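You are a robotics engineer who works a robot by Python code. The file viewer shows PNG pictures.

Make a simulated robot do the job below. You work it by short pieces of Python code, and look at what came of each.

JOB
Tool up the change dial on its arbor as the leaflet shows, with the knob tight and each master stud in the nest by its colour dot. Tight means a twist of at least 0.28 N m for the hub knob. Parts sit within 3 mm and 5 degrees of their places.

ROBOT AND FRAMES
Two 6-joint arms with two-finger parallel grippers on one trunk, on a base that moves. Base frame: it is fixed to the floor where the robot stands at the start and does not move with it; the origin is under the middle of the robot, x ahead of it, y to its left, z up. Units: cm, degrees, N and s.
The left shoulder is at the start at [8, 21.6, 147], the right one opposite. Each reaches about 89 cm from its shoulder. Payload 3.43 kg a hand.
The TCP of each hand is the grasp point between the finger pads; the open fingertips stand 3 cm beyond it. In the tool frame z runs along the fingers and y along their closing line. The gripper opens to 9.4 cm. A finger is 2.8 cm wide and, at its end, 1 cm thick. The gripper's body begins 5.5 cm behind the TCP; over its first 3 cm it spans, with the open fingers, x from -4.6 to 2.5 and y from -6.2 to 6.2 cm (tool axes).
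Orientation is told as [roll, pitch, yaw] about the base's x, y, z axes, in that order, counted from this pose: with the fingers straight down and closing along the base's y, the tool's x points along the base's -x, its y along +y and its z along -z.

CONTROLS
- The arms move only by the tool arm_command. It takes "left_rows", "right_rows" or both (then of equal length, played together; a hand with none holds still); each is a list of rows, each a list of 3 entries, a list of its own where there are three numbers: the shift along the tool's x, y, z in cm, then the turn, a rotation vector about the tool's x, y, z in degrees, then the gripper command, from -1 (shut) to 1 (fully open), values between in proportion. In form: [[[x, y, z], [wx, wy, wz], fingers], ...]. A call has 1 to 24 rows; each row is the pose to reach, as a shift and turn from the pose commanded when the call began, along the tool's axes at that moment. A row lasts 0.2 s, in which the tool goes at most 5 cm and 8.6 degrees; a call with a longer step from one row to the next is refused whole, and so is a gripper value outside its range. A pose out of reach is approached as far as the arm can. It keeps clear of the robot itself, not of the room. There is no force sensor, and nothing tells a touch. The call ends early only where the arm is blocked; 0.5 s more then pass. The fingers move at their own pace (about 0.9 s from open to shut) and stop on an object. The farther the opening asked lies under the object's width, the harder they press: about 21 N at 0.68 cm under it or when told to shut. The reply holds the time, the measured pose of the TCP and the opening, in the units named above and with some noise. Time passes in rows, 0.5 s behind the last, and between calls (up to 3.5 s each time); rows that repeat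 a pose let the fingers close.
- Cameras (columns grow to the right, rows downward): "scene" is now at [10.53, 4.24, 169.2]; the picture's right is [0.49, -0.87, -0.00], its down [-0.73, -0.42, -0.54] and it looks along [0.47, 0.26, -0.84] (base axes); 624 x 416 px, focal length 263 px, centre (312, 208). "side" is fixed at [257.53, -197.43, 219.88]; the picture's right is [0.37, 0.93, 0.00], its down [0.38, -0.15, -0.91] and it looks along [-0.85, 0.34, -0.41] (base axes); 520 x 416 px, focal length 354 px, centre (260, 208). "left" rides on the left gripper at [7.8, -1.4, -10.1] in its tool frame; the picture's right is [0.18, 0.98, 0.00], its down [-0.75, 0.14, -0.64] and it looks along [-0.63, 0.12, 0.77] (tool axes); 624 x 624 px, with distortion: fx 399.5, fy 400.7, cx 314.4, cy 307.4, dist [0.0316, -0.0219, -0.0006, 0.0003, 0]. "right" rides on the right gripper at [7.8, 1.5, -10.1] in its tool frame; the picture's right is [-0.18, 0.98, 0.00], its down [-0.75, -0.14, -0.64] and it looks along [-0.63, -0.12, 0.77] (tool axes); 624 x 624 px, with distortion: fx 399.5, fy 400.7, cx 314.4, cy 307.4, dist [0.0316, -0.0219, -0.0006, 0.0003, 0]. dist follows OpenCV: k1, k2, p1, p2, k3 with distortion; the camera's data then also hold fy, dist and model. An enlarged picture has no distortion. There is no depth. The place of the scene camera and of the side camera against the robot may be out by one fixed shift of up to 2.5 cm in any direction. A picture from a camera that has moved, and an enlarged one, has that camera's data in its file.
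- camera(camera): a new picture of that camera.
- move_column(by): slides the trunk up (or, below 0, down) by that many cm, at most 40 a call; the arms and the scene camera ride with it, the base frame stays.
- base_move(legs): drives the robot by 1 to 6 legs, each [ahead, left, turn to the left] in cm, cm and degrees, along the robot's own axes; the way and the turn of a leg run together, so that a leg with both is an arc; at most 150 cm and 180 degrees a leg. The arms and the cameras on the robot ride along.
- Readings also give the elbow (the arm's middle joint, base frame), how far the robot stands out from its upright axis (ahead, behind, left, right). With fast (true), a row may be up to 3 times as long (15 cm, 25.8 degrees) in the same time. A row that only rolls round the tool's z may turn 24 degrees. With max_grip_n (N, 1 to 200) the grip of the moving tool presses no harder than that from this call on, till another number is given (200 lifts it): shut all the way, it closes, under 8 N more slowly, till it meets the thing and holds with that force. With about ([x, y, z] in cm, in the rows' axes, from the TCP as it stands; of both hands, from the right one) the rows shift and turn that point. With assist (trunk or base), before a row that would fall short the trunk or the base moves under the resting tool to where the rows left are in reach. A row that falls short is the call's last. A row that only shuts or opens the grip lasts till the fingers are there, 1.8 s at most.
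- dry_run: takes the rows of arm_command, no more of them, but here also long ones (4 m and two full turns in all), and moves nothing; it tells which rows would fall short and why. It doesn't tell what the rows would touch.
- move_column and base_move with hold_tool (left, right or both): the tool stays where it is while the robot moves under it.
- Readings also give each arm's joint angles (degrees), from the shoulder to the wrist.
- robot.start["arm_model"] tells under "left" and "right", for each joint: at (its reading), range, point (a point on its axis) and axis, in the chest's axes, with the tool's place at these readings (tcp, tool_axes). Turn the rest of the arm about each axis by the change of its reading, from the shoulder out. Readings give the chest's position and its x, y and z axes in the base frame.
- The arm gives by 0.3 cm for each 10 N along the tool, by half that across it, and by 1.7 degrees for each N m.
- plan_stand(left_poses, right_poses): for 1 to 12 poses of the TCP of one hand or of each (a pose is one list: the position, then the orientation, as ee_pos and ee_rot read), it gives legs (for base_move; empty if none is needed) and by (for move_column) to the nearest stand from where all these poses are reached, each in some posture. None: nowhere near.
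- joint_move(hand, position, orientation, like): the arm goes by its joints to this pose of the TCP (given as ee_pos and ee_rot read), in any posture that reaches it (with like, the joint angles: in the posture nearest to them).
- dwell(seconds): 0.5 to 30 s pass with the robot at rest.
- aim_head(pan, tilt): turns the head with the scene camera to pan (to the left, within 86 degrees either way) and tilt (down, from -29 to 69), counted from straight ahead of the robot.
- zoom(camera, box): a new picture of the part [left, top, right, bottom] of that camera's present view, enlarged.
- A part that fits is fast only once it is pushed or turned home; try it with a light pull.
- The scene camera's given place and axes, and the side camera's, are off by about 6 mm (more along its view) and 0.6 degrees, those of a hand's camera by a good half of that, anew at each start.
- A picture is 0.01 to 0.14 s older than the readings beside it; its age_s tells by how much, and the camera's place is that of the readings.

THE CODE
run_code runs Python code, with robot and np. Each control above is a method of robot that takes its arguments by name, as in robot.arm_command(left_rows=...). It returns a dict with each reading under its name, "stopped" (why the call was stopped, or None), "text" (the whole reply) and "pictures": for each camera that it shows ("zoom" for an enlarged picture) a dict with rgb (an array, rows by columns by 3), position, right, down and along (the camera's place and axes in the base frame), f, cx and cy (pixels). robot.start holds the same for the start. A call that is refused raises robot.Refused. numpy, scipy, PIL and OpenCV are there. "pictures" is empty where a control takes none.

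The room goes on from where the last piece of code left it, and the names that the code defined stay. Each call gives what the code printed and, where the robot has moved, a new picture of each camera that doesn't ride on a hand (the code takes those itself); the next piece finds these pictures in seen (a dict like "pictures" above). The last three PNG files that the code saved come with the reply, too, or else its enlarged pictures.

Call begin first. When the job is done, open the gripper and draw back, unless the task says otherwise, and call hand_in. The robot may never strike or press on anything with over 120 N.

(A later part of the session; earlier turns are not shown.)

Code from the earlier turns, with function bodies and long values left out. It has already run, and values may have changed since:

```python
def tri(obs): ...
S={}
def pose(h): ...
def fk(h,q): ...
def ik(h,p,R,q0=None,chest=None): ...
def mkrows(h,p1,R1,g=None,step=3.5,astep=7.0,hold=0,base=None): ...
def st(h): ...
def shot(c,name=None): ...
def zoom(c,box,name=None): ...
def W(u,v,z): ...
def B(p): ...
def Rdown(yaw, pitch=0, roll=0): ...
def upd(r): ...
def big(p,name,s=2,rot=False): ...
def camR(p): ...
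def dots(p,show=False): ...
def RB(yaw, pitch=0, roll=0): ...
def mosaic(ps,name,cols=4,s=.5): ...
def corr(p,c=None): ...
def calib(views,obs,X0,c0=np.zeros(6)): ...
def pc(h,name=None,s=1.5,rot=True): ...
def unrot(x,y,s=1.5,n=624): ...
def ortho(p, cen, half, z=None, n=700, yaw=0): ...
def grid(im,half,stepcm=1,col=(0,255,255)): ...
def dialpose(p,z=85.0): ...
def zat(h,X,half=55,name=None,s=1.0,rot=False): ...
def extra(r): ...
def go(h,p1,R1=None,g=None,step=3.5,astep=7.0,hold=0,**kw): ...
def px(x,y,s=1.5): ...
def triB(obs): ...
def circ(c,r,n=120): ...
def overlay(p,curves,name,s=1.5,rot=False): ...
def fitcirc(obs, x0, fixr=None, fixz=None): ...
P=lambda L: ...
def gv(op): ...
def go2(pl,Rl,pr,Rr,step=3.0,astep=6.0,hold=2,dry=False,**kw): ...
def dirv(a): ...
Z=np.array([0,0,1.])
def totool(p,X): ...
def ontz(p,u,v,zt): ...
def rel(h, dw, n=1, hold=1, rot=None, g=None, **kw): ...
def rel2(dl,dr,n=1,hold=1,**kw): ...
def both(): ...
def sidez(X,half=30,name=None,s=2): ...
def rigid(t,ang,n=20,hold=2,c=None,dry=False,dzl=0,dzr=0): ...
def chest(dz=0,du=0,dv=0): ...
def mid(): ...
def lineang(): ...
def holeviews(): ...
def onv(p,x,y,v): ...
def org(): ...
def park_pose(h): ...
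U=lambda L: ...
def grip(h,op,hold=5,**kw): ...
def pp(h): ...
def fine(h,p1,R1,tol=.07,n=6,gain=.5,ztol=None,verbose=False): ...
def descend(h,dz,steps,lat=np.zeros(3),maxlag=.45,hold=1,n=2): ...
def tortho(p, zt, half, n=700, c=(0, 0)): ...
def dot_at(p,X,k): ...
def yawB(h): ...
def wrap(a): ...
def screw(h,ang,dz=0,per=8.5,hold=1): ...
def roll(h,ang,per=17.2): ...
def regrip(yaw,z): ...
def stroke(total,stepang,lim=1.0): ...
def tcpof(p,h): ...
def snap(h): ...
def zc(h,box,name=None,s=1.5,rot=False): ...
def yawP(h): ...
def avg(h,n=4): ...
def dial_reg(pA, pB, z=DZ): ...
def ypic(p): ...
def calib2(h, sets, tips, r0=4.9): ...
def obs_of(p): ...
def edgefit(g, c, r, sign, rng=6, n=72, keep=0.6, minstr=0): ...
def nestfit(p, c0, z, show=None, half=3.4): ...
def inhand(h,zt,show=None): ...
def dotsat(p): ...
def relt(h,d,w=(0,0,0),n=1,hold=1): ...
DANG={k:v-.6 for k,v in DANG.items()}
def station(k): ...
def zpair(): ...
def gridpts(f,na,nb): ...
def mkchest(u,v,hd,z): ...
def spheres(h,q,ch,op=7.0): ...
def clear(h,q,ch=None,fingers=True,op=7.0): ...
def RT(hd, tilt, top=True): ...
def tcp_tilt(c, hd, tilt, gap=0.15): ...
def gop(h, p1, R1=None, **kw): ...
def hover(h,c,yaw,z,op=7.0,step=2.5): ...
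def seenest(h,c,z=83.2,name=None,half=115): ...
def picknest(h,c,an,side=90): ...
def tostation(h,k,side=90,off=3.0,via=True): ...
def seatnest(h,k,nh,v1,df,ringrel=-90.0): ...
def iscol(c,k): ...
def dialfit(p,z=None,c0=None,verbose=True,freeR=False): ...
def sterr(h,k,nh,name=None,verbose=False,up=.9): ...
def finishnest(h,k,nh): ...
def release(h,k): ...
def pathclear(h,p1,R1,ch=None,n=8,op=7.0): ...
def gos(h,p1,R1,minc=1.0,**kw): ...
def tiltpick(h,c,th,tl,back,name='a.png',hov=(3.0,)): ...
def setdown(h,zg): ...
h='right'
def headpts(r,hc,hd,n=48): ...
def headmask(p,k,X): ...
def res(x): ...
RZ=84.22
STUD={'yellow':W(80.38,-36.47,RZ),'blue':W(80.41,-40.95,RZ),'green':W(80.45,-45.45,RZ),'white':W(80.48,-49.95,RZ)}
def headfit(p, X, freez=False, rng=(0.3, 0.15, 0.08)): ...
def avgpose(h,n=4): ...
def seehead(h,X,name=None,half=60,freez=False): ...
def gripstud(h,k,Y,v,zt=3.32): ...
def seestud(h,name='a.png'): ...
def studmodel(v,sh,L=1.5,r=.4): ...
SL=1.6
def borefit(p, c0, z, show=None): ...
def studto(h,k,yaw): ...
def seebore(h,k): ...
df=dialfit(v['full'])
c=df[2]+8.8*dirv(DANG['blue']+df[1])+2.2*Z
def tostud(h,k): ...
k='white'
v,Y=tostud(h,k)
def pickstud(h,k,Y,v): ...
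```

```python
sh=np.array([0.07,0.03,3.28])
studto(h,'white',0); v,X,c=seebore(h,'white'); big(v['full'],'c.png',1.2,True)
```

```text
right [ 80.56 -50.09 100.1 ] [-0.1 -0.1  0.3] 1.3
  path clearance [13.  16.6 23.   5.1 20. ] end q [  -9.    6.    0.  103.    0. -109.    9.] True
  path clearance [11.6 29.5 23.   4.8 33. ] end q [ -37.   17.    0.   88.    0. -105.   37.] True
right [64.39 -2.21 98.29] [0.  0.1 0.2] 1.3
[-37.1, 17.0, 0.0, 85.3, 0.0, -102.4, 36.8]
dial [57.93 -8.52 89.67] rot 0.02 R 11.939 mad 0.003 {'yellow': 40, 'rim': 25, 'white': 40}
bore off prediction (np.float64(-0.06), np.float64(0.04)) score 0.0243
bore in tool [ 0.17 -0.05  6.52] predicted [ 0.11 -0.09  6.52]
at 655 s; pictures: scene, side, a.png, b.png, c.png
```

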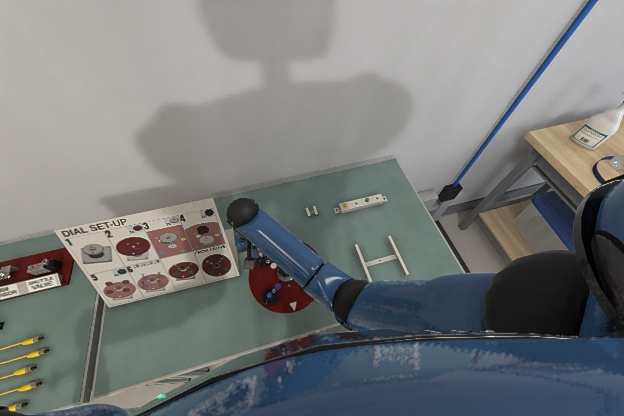

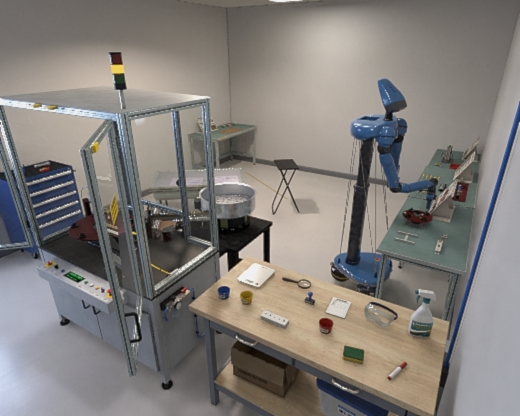

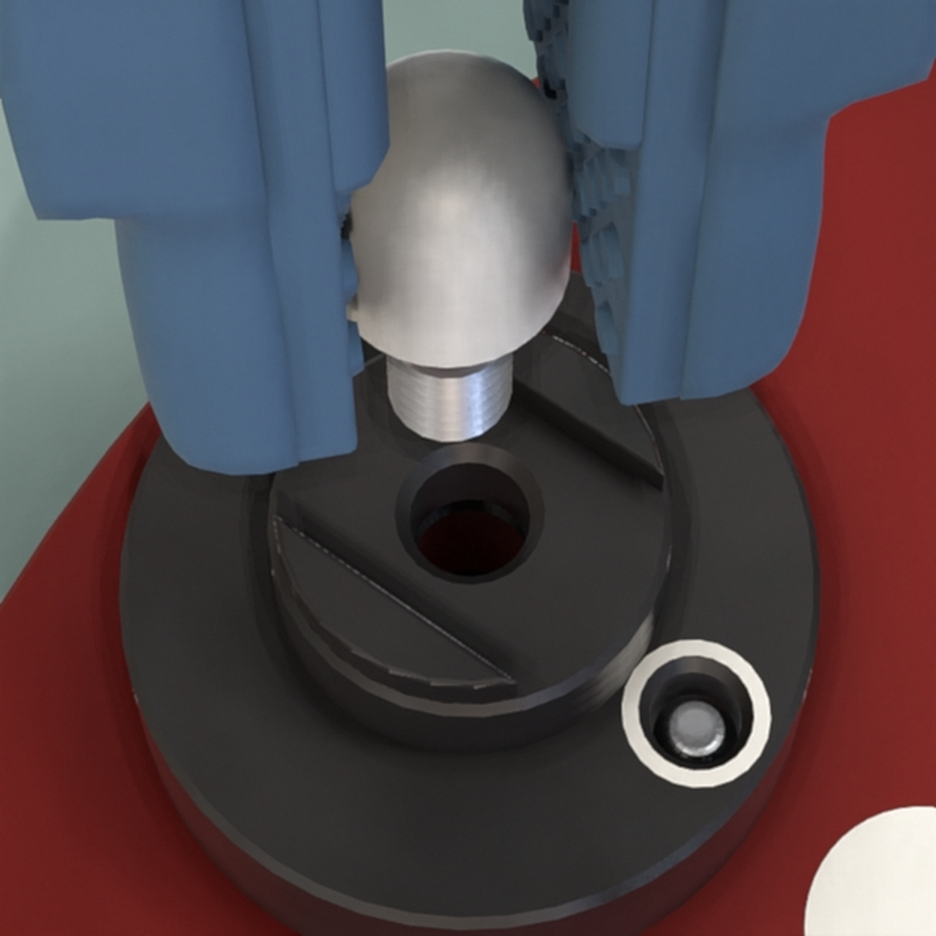

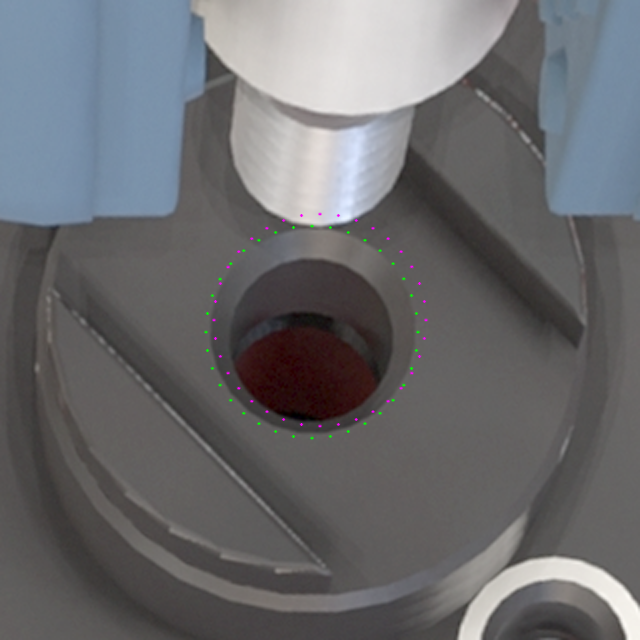

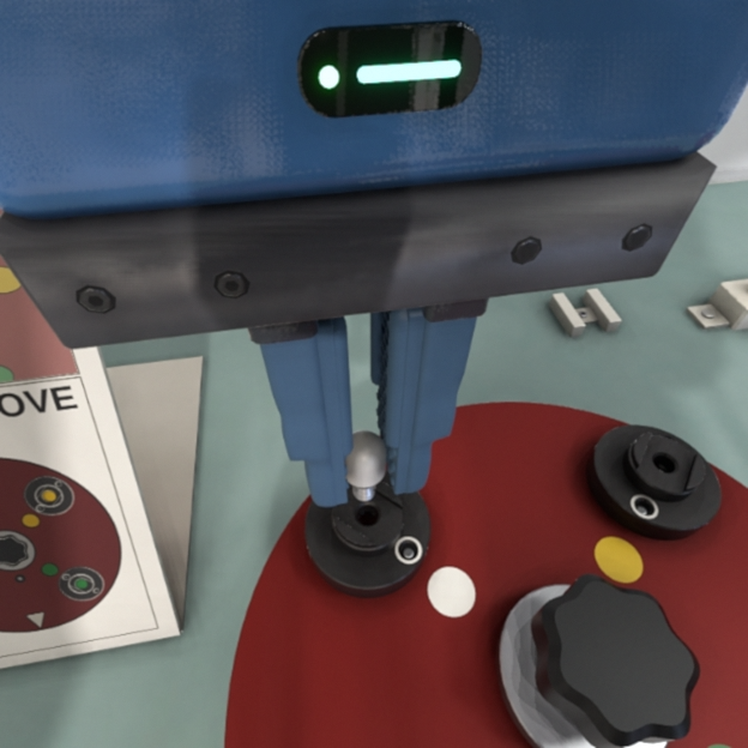

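```python
BZ=2.0
def alignstud(h,k):
    v,X,c=seebore(h,k); e=totool(v,X)-sh; relt(h,[e[0],e[1],e[2]-SL-.5],n=4,hold=2)
    for i in range(4):
        v,X,c=seebore(h,k); e=totool(v,X)-sh; print('err',e)
        if np.hypot(*e[:2])<.06 or np.hypot(*e[:2])>.4: break
        relt(h,[e[0]*.85,e[1]*.85,0],hold=2)
    return e
e=alignstud(h,'white')
```

```text
dial [57.93 -8.52 89.67] rot 0.01 R 11.937 mad 0.004 {'yellow': 40, 'rim': 30, 'white': 40}
bore off prediction (np.float64(0.01), np.float64(0.03)) score 0.0274
bore in tool [ 0.09 -0.06  6.68] predicted [ 0.1  -0.09  6.68]
dial [58.09 -8.55 89.6 ] rot 0.07 R 11.941 mad 0.003 {'yellow': 39, 'rim': 24, 'white': 40}
bore off prediction (np.float64(0.01), np.float64(0.02)) score 0.0266
bore in tool [ 0.12 -0.03  5.47] predicted [ 0.13 -0.05  5.47]
err [ 0.05 -0.06  2.19]
dial [57.99 -8.5  89.56] rot 0.1 R 11.94 mad 0.004 {'yellow': 38, 'rim': 27, 'white': 40}
bore off prediction (np.float64(0.01), np.float64(0.03)) score 0.0267
bore in tool [0.1  0.08 5.45] predicted [0.11 0.05 5.45]
err [0.03 0.05 2.17]
at 657 s; pictures: scene, side, a.png, b.png
```

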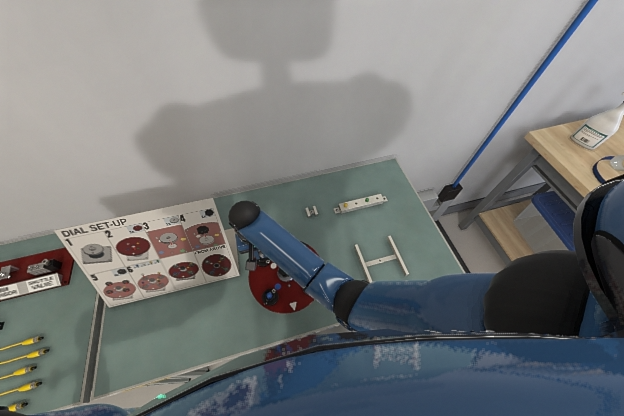

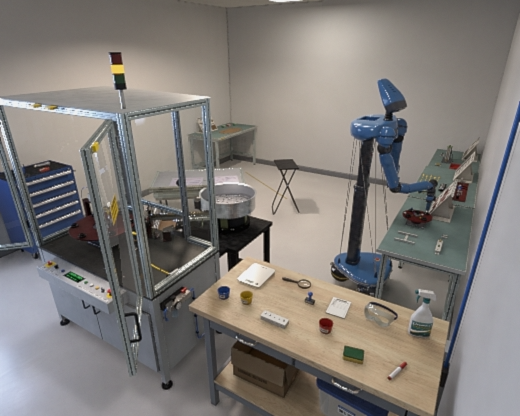

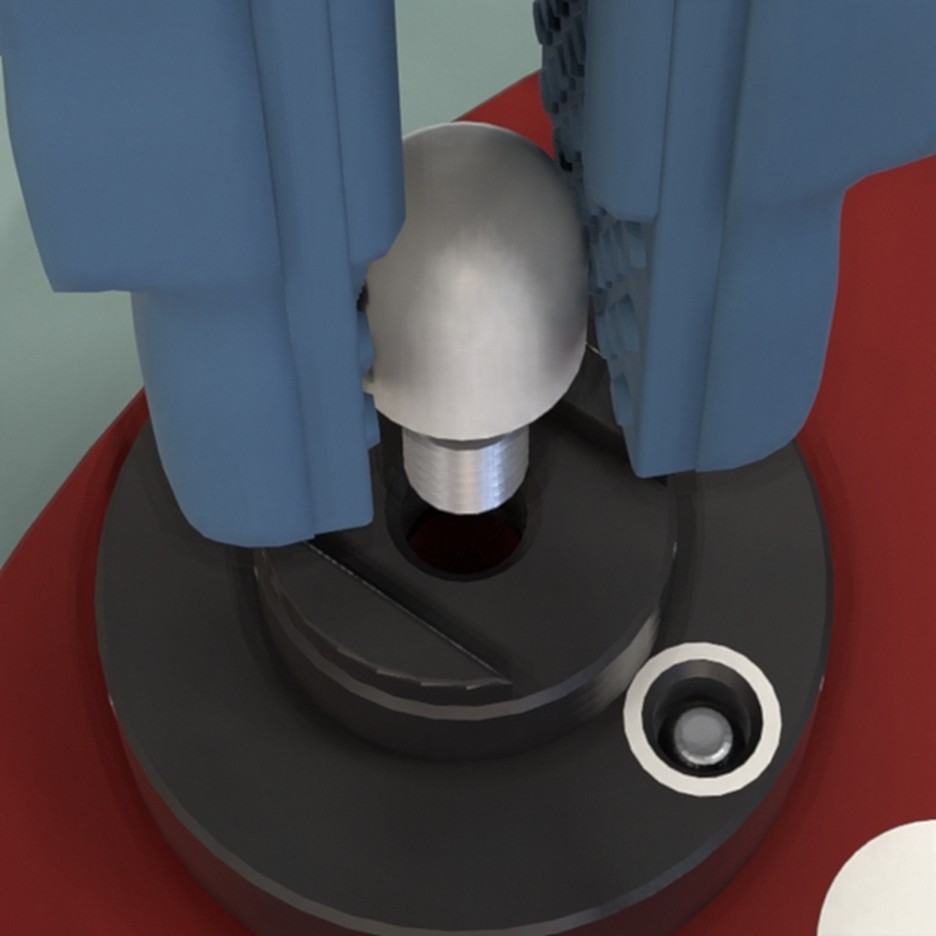

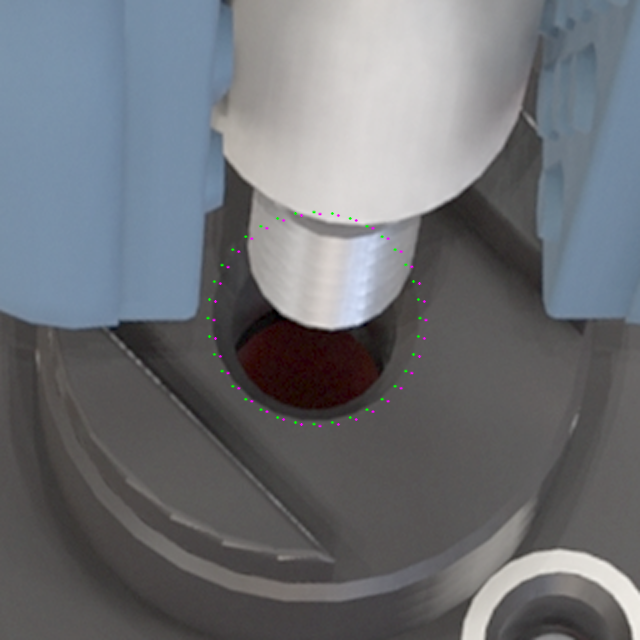

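```python
def insert(h,k,e):
    relt(h,[e[0]*.4,e[1]*.4,0])
    lag=descend(h,1.2,4,maxlag=.4)
    v=zat(h,station(k)+2.6*Z,70,'a.png',1.0,True); df=dialfit(v['full']); c=df[2]+8.8*dirv(DANG[k]+df[1])+BZ*Z; e2=totool(v,c)-sh; print('left',e2)
    if lag>.4 or e2[2]>e[2]-.9: print('BLOCKED'); return
    lag=descend(h,e2[2]+.25,5,maxlag=.45)
    v=zat(h,station(k)+2.6*Z,70,'b.png',1.5,True); df=dialfit(v['full']); c=df[2]+8.8*dirv(DANG[k]+df[1])+BZ*Z; e2=totool(v,c)-sh; print('left',e2)
insert(h,'white',e)
```

```text
[64.33 -2.28 96.66] lag -0.08 [0.  0.1 0.2] 1.3
   [64.28 -2.26 96.32] lag -0.12 [0.  0.2 0.2] 1.3
   [64.27 -2.27 96.13] lag -0.01 [0.1 0.1 0.2] 1.3
   [64.25 -2.32 95.75] lag -0.09 [0.  0.1 0.2] 1.3
dial [57.92 -8.4  89.54] rot 0.08 R 11.941 mad 0.004 {'yellow': 29, 'rim': 28, 'white': 40}
left [-0.05  0.04  0.81]
   [64.24 -2.38 95.64] lag 0.1 [0.  0.1 0.2] 1.3
   [64.27 -2.33 95.36] lag 0.04 [0.  0.1 0.2] 1.3
   [64.36 -2.32 95.29] lag 0.18 [0.  0.1 0.2] 1.3
   [64.28 -2.22 95.04] lag 0.14 [0.  0.  0.2] 1.3
   [64.28 -2.22 94.99] lag 0.3 [0.  0.  0.2] 1.3
dial [57.93 -8.55 89.57] rot 0.12 R 11.939 mad 0.004 {'yellow': 28, 'rim': 28, 'white': 40}
left [-0.08 -0.04  0.07]
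at 665 s; pictures: scene, side, a.png, b.png
```

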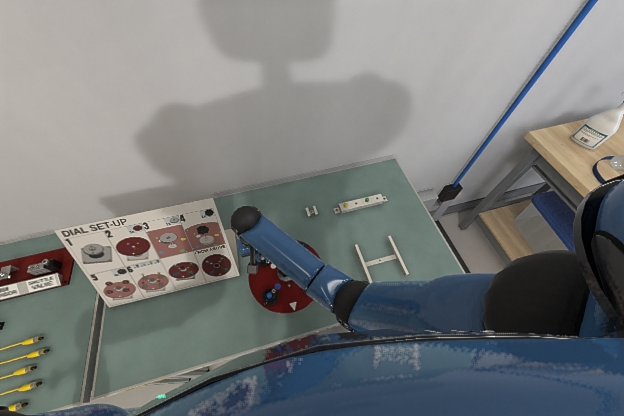

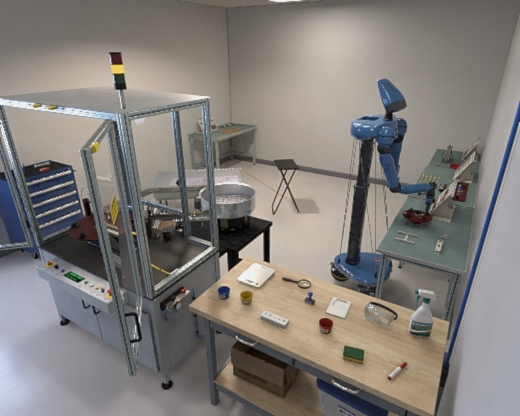

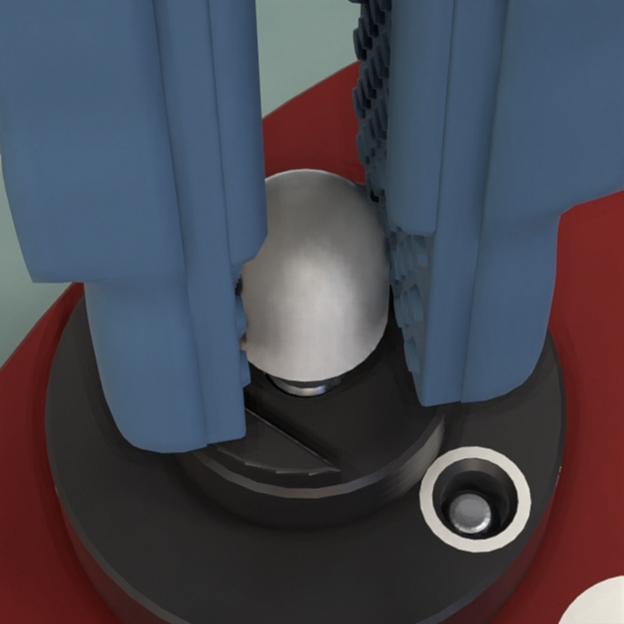

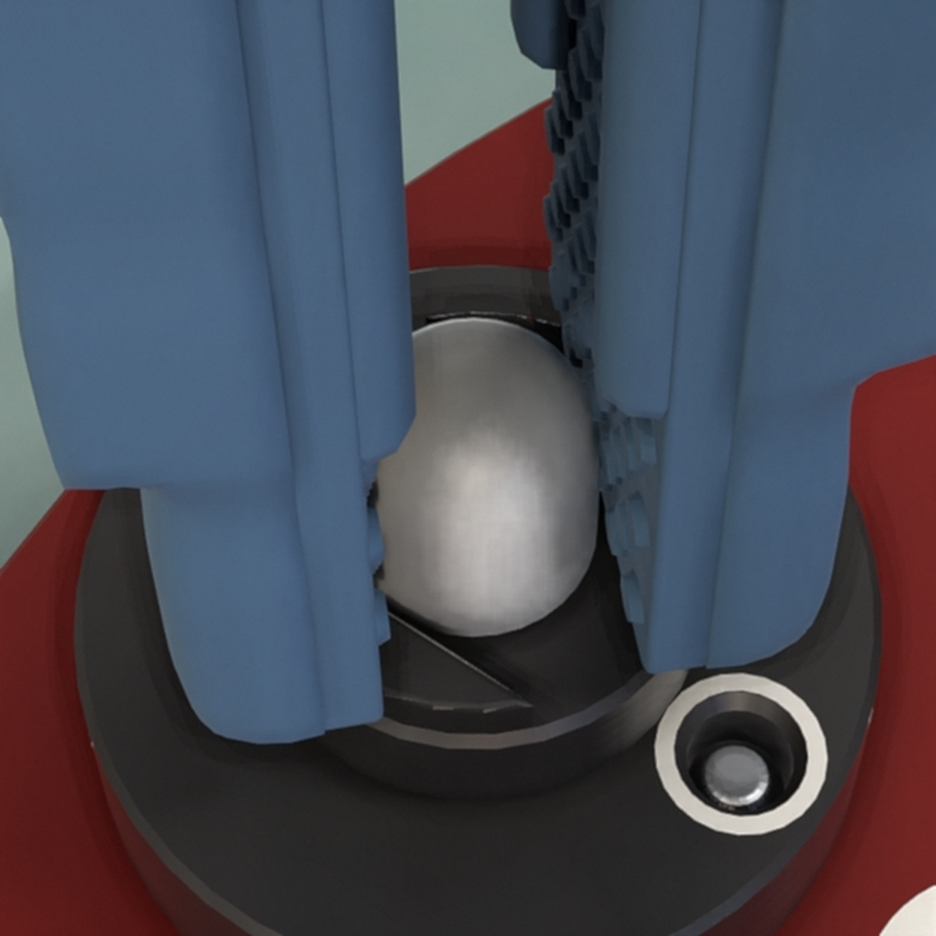

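```python
def letgo(h,k):
    lag=descend(h,.2,1); rel(h,.45*Z,n=2,hold=1); pp(h)
    grip(h,3.4,hold=3); rel(h,3.5*Z,n=5,hold=1); pp(h)
    v=zat(h,station(k)+2.6*Z,70,'c.png',1.2,True); df=dialfit(v['full'])
    c=df[2]+8.8*dirv(DANG[k]+df[1])+2.0*Z; Y=headfit(v,c,False); print('head off',B(Y-c))
letgo(h,'white')
k='green'; v,Y=tostud(h,k)
```

```text
[64.28 -2.22 94.99] lag 0.2 [0.  0.  0.2] 1.3
right [64.3  -2.27 95.19] [0.  0.1 0.2] 1.3
right [64.17 -2.49 98.61] [0.  0.1 0.2] 3.42
dial [58.13 -8.43 89.54] rot 0.13 R 11.94 mad 0.004 {'yellow': 40, 'rim': 32, 'white': 40}
head [64.35 -2.18 91.55] inliers 18 tool [-0.08  0.19  6.94]
head off [0.02 0.01 0.  ]
  path clearance [11.9 29.3 23.   4.8 32.8] end q [  -6.    6.    0.  103.    0. -109.    6.] True
  path clearance [14.1 15.9 21.   7.4 19.4] end q [ 17.  32.   0.  61.  -0. -93. -17.] True
right [ 80.4  -45.34  90.15] [ 0.4 -0.2 -0.1] 3.63
head [ 80.45 -45.37  84.22] inliers 30 tool [-0.02 -0.24  6.03]
at 676 s; pictures: scene, side, c.png, a.png, b.png
```

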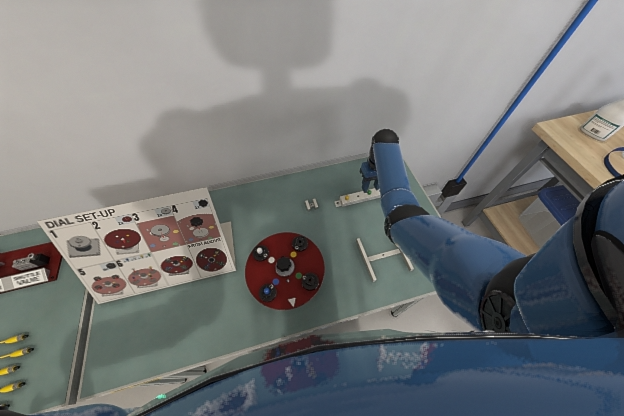

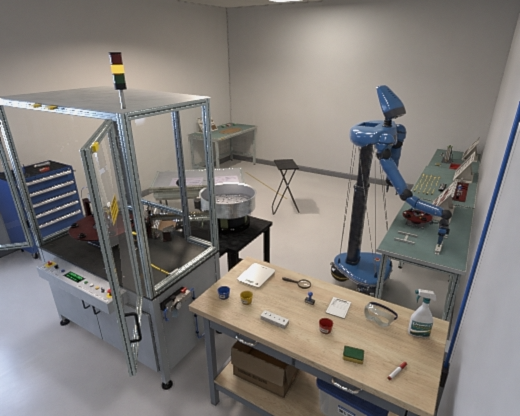

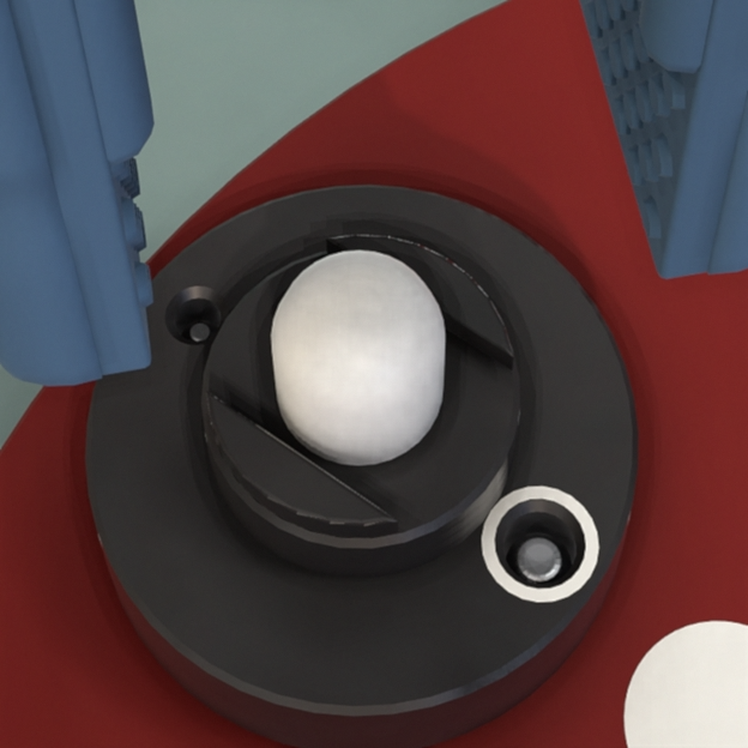

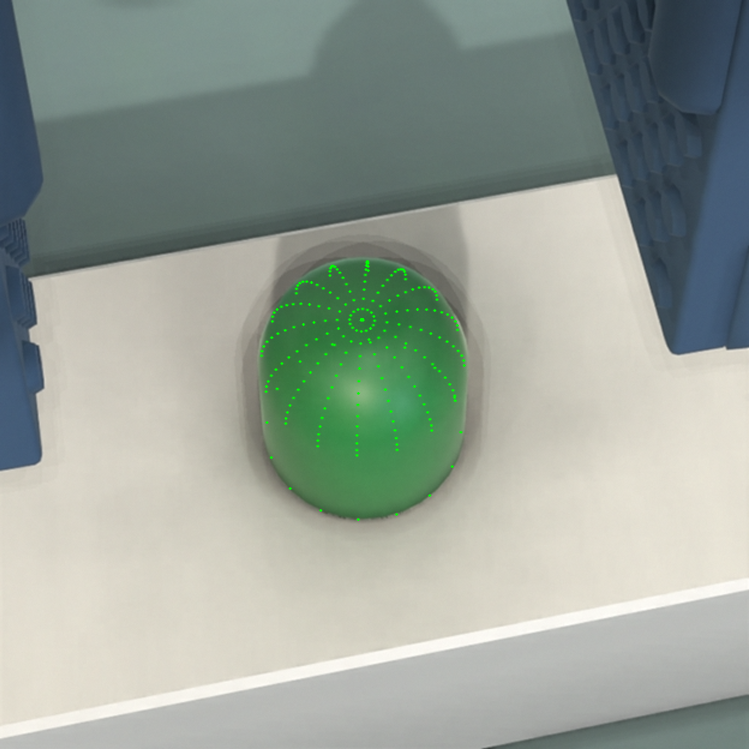

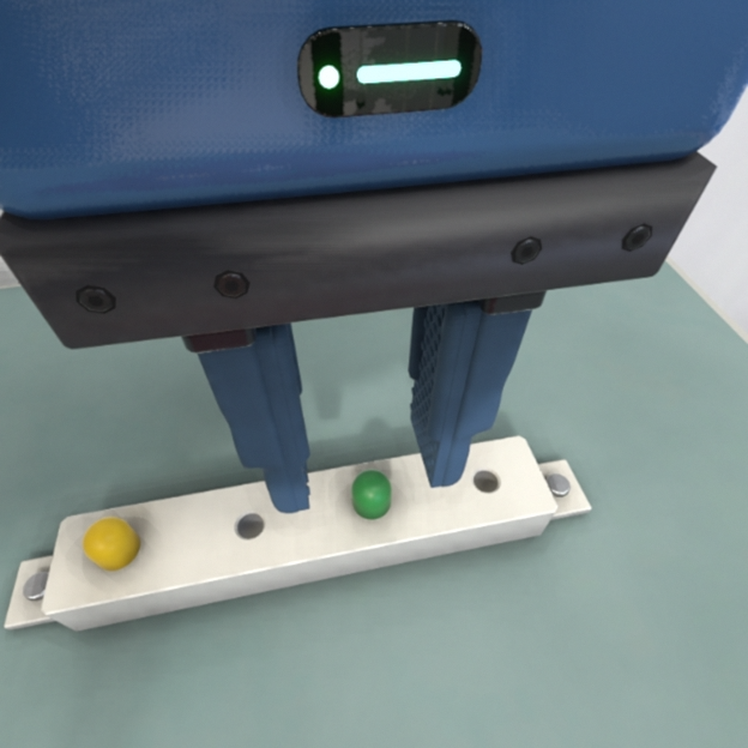

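```python
sh,vh=pickstud(h,k,Y,v)
```

```text
head [ 80.35 -45.53  84.22] inliers 28 tool [0.1  0.16 3.29]
height 3.274670035995271
head [ 80.37 -45.51  84.22] inliers 30 tool [0.05 0.03 3.39]
height 3.4012405455908947
head [ 80.31 -45.5   84.34] inliers 33 tool [0.11 0.04 3.28]
stud in tool [0.04 0.03 3.4 ] [0.11 0.04 3.28]
opening 1.31
right [ 80.51 -45.58  87.66] [ 0.4 -0.2 -0.1] 1.31
right [ 80.37 -45.44  90.78] [ 0.4 -0.2 -0.1] 1.31
zt [np.float64(3.4012405455908947), np.float64(3.2773443528326873), np.float64(3.4399999999999977), np.float64(3.360000000000002)]
sh [0.06 0.01 3.37]
at 684 s; pictures: scene, side, a.png, b.png
```

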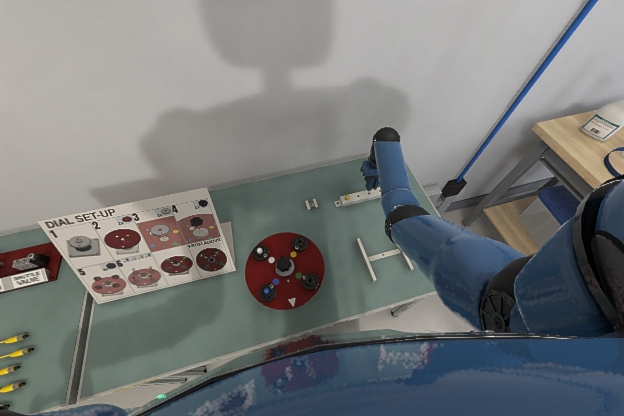

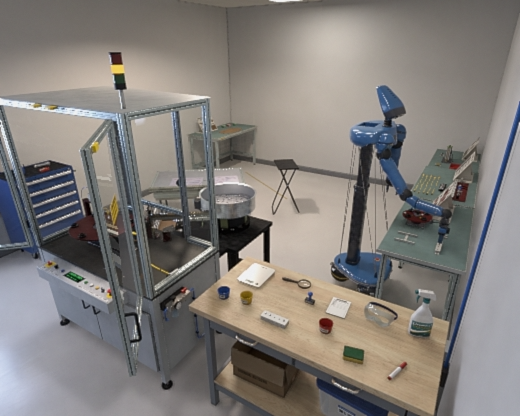

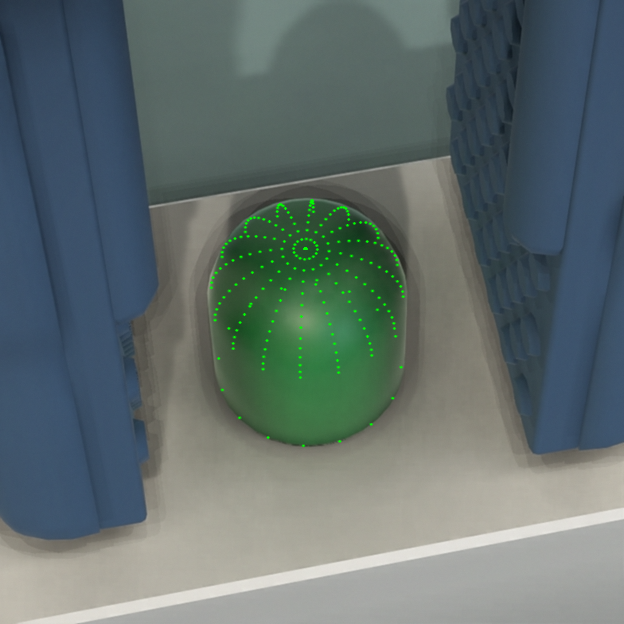

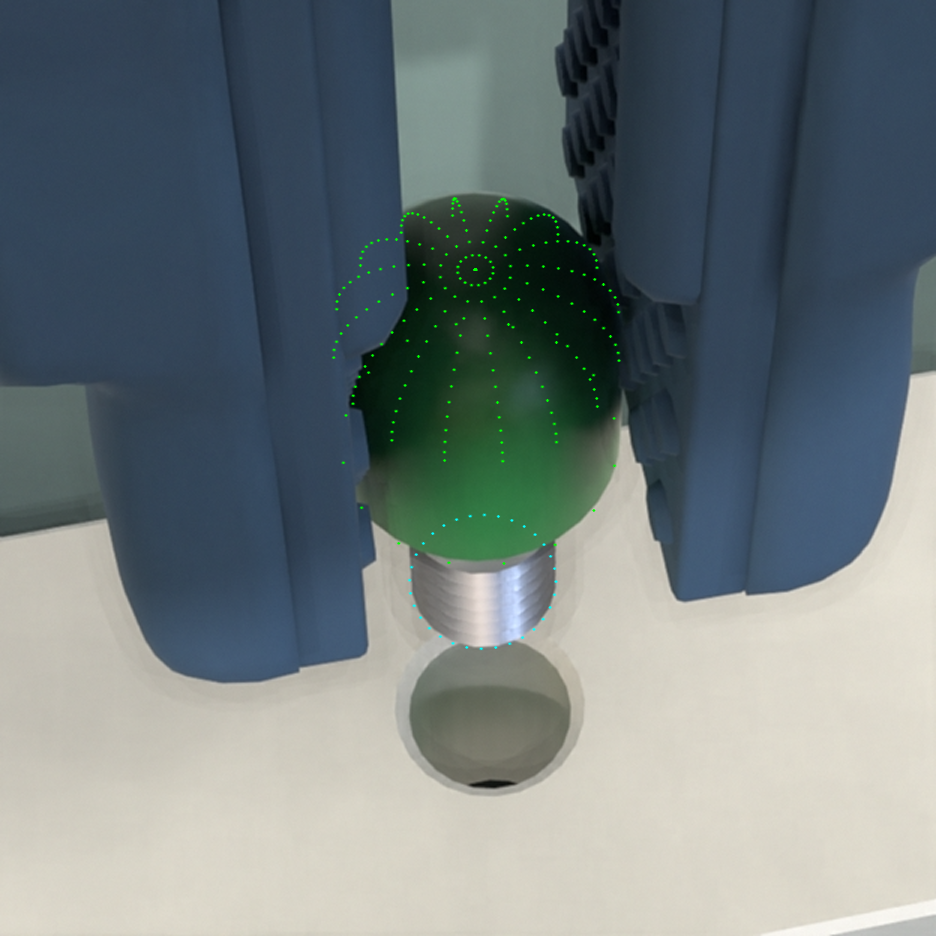

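```python
sh=np.array([0.04,0.01,3.37])
studto(h,'green',-90); e=alignstud(h,'green'); pc(h,'c.png',1.2)
```

```text
right [ 80.57 -45.65 100.01] [ 0.4 -0.1 -0.1] 1.31
  path clearance [13.3 16.6 23.   6.  19.2] end q [  -9.    6.    0.  103.    0. -109.   99.] True
  path clearance [11.9 29.7 23.   4.8 30.3] end q [ -32.  -10.    0.  120.    0. -111.  122.] True
right [ 51.72 -14.78  98.15] [  0.5   0.  -90.2] 1.31
[-32.2, -11.0, 0.0, 118.2, -0.2, -106.8, 122.3]
dial [57.97 -8.48 89.65] rot 0.16 R 11.934 mad 0.005 {'yellow': 40, 'rim': 43, 'green': 40}
bore off prediction (np.float64(0.01), np.float64(-0.02)) score 0.0263
bore in tool [-0.03  0.04  6.49] predicted [-0.01  0.03  6.49]
dial [58.03 -8.63 89.75] rot 0.18 R 11.933 mad 0.005 {'yellow': 39, 'rim': 44, 'green': 40}
bore off prediction (np.float64(-0.0), np.float64(-0.02)) score 0.0255
bore in tool [0.11 0.01 5.38] predicted [0.13 0.01 5.38]
err [0.07 0.   2.01]
dial [58.03 -8.62 89.75] rot 0.18 R 11.933 mad 0.005 {'yellow': 39, 'rim': 44, 'green': 40}
bore off prediction (np.float64(-0.0), np.float64(-0.02)) score 0.0254
bore in tool [0.11 0.01 5.38] predicted [0.13 0.01 5.38]
err [0.07 0.   2.01]
dial [57.83 -8.5  89.7 ] rot 0.22 R 11.934 mad 0.006 {'yellow': 37, 'rim': 45, 'green': 40}
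bore off prediction (np.float64(-0.0), np.float64(-0.02)) score 0.0233
bore in tool [-0.01 -0.04  5.36] predicted [ 0.01 -0.04  5.36]
err [-0.05 -0.05  1.99]
dial [58.01 -8.49 89.62] rot 0.16 R 11.933 mad 0.004 {'yellow': 39, 'rim': 46, 'green': 40}
bore off prediction (np.float64(-0.0), np.float64(-0.02)) score 0.023
bore in tool [ 0.11 -0.11  5.33] predicted [ 0.13 -0.11  5.33]
err [ 0.07 -0.12  1.96]
at 696 s; pictures: scene, side, a.png, b.png, c.png
```

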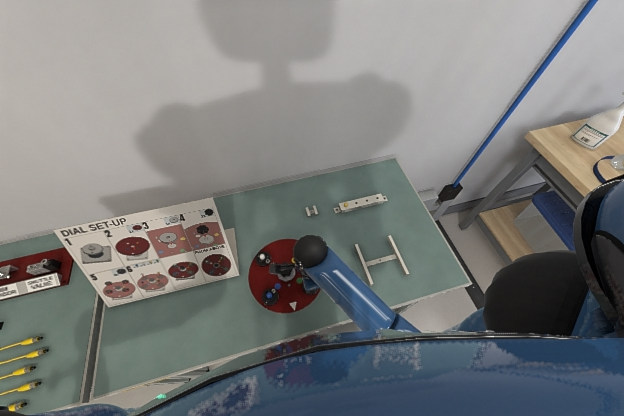

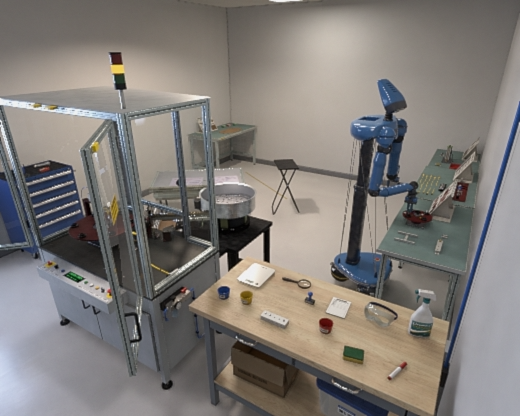

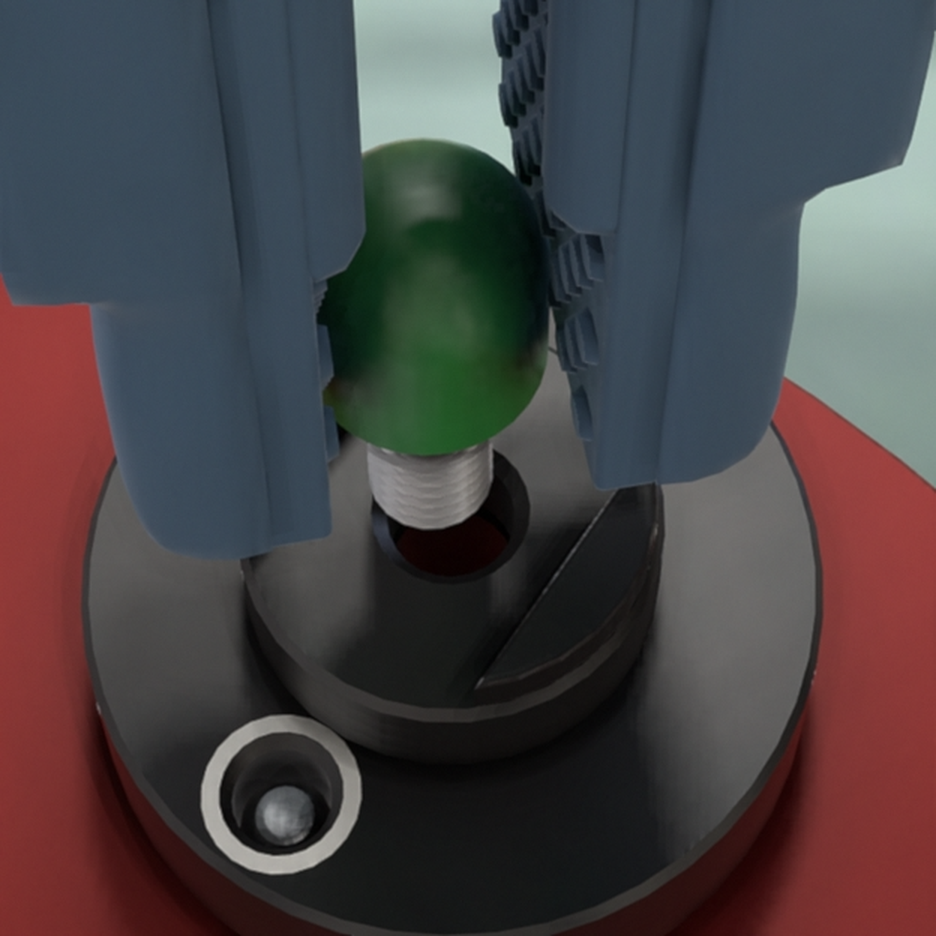

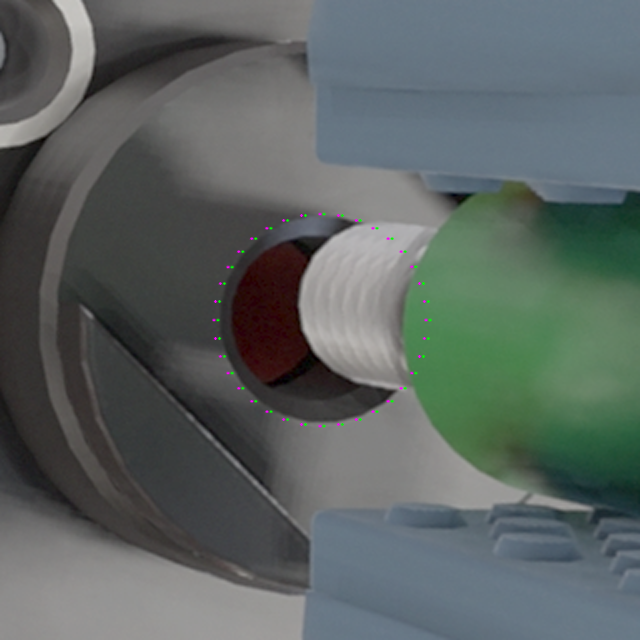

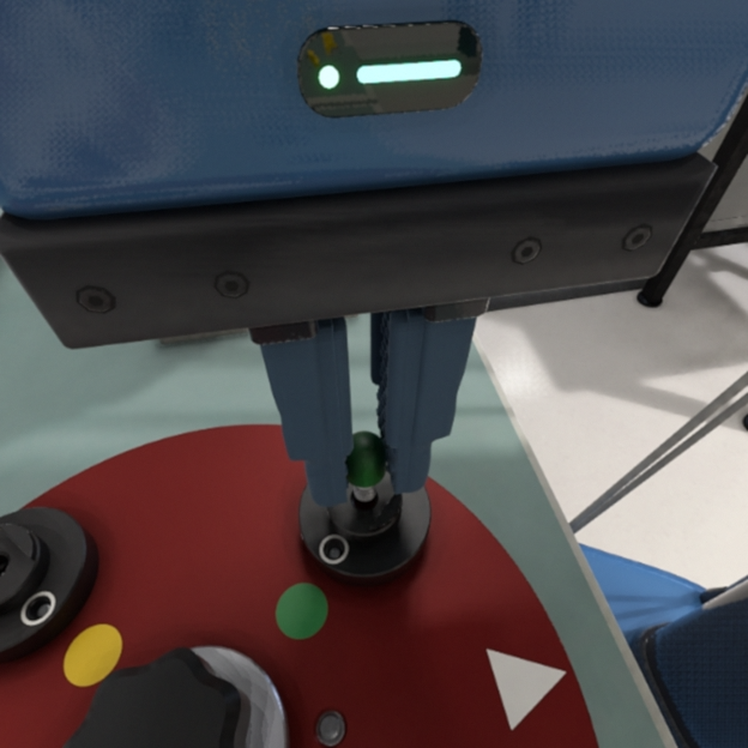

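```python
def trim(h,k,tol=.08):
    for i in range(6):
        v,X,c=seebore(h,k); e=totool(v,X)-sh; print('err',e)
        if np.hypot(*e[:2])<tol: return e
        relt(h,[e[0]*.7,e[1]*.7,0],hold=2)
    raise RuntimeError('not aligned')
e=trim(h,'green'); insert(h,'green',e)
```

```text
dial [57.94 -8.6  89.51] rot 0.11 R 11.937 mad 0.004 {'yellow': 38, 'rim': 44, 'green': 40}
bore off prediction (np.float64(-0.0), np.float64(-0.02)) score 0.0252
bore in tool [0.05 0.04 5.39] predicted [0.07 0.04 5.39]
err [0.01 0.03 2.02]
   [ 51.71 -14.85  96.6 ] lag -0.07 [  0.4   0.  -90.2] 1.31
   [ 51.72 -14.82  96.29] lag -0.08 [  0.4   0.  -90.2] 1.31
   [ 51.75 -14.91  96.1 ] lag 0.03 [  0.4   0.  -90.2] 1.31
   [ 51.65 -14.86  95.71] lag -0.06 [  0.5   0.1 -90.2] 1.31
dial [57.98 -8.47 89.63] rot 0.13 R 11.93 mad 0.006 {'yellow': 35, 'rim': 46, 'green': 40}
left [0.01 0.02 0.78]
   [ 51.69 -14.82  95.58] lag 0.08 [  0.2  -0.1 -90.2] 1.31
   [ 51.67 -14.85  95.22] lag -0.08 [  0.2  -0.1 -90.2] 1.31
   [ 51.7  -14.84  95.14] lag 0.05 [  0.1  -0.1 -90.2] 1.31
   [ 51.69 -14.95  95.01] lag 0.13 [  0.1  -0.1 -90.2] 1.31
   [ 51.69 -14.95  95.01] lag 0.33 [  0.2  -0.1 -90.2] 1.31
dial [58.01 -8.52 89.64] rot 0.17 R 11.931 mad 0.006 {'yellow': 33, 'rim': 45, 'green': 40}
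left [-0.01  0.04  0.01]
at 703 s; pictures: scene, side, a.png, b.png
```

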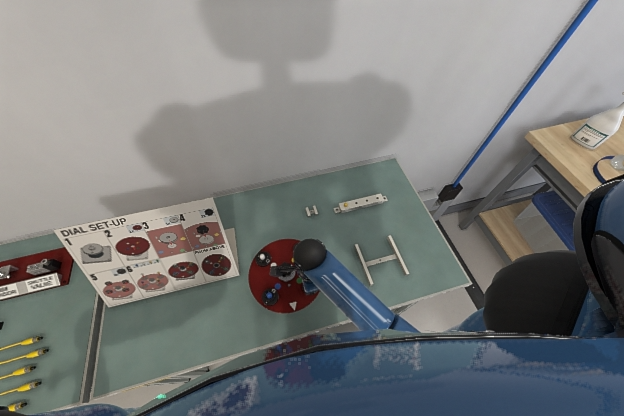

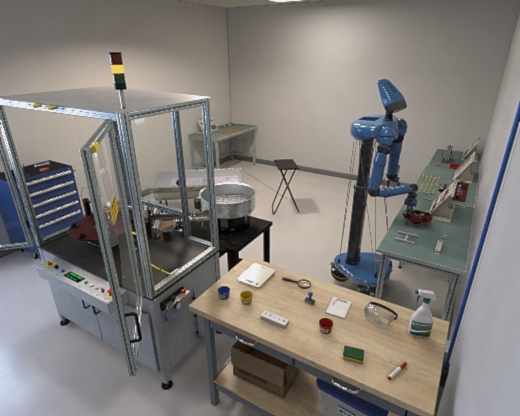

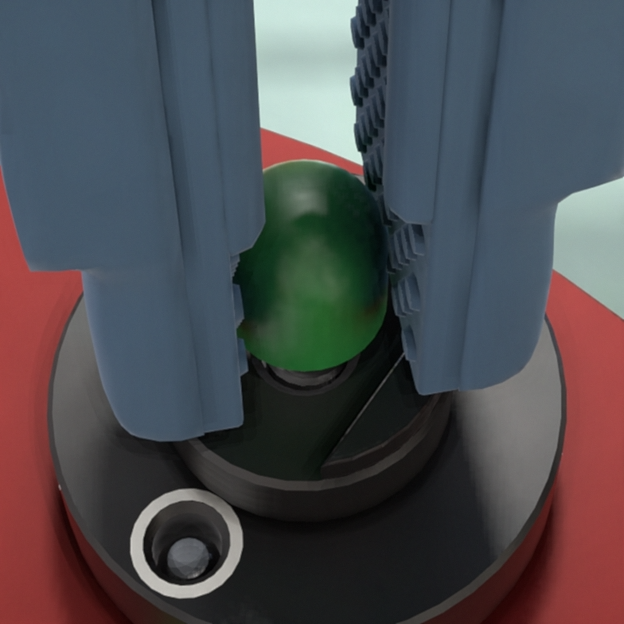

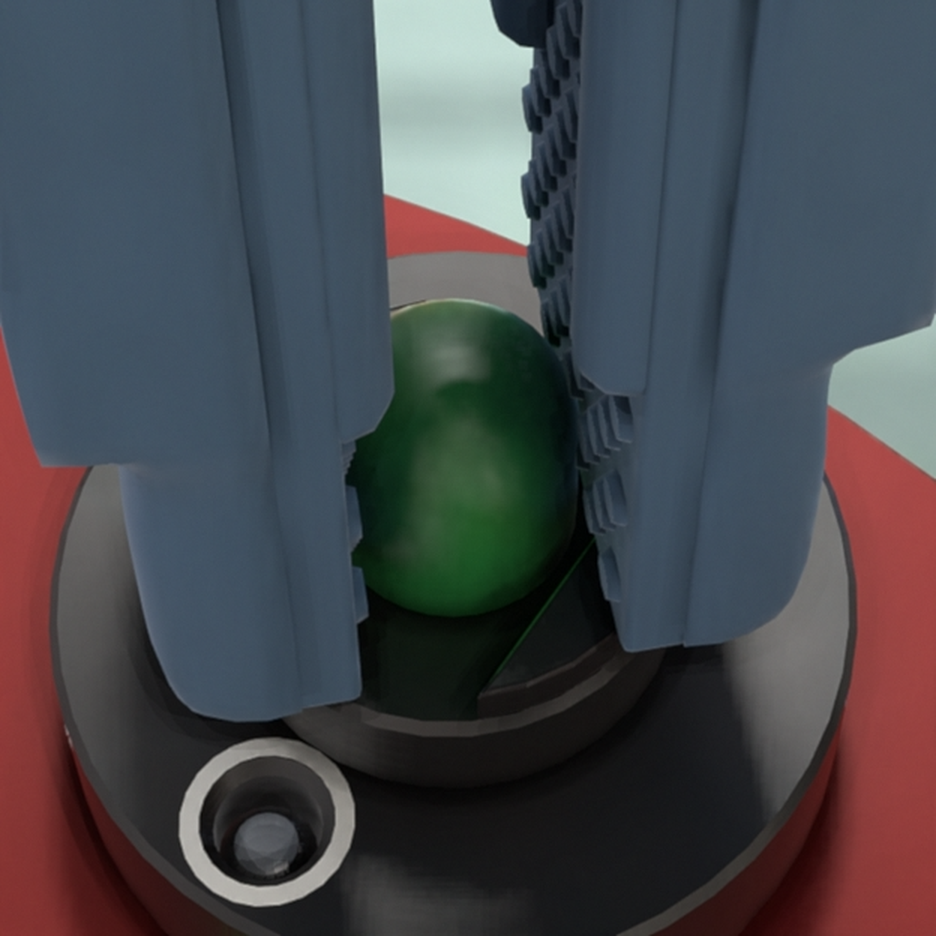

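```python
letgo(h,'green')
k='yellow'; v,Y=tostud(h,k)
```

```text
[ 51.69 -14.92  94.96] lag 0.15 [  0.4  -0.3 -90.4] 1.35
right [ 51.66 -14.81  94.86] [  0.1  -0.3 -90.3] 1.32
right [ 51.81 -14.99  98.46] [  0.2  -0.2 -90.1] 3.41
dial [57.94 -8.48 89.58] rot 0.09 R 11.934 mad 0.005 {'yellow': 40, 'rim': 49, 'green': 40}
head [ 51.71 -14.72  91.58] inliers 22 tool [ 0.16 -0.08  6.86]
head off [-0.02 -0.01  0.  ]
  path clearance [12.1 29.3 23.   4.8 32.8] end q [  -6.    6.    0.  104.    0. -110.    6.] True
  path clearance [13.6 15.9 21.   6.6 19.4] end q [  7.  28.   0.  69.   0. -96.  -7.] True
right [ 80.42 -36.55  90.29] [0.  0.  0.1] 3.65
head [ 80.27 -36.44  84.22] inliers 33 tool [0.17 0.03 5.88]
at 715 s; pictures: scene, side, c.png, a.png, b.png
```

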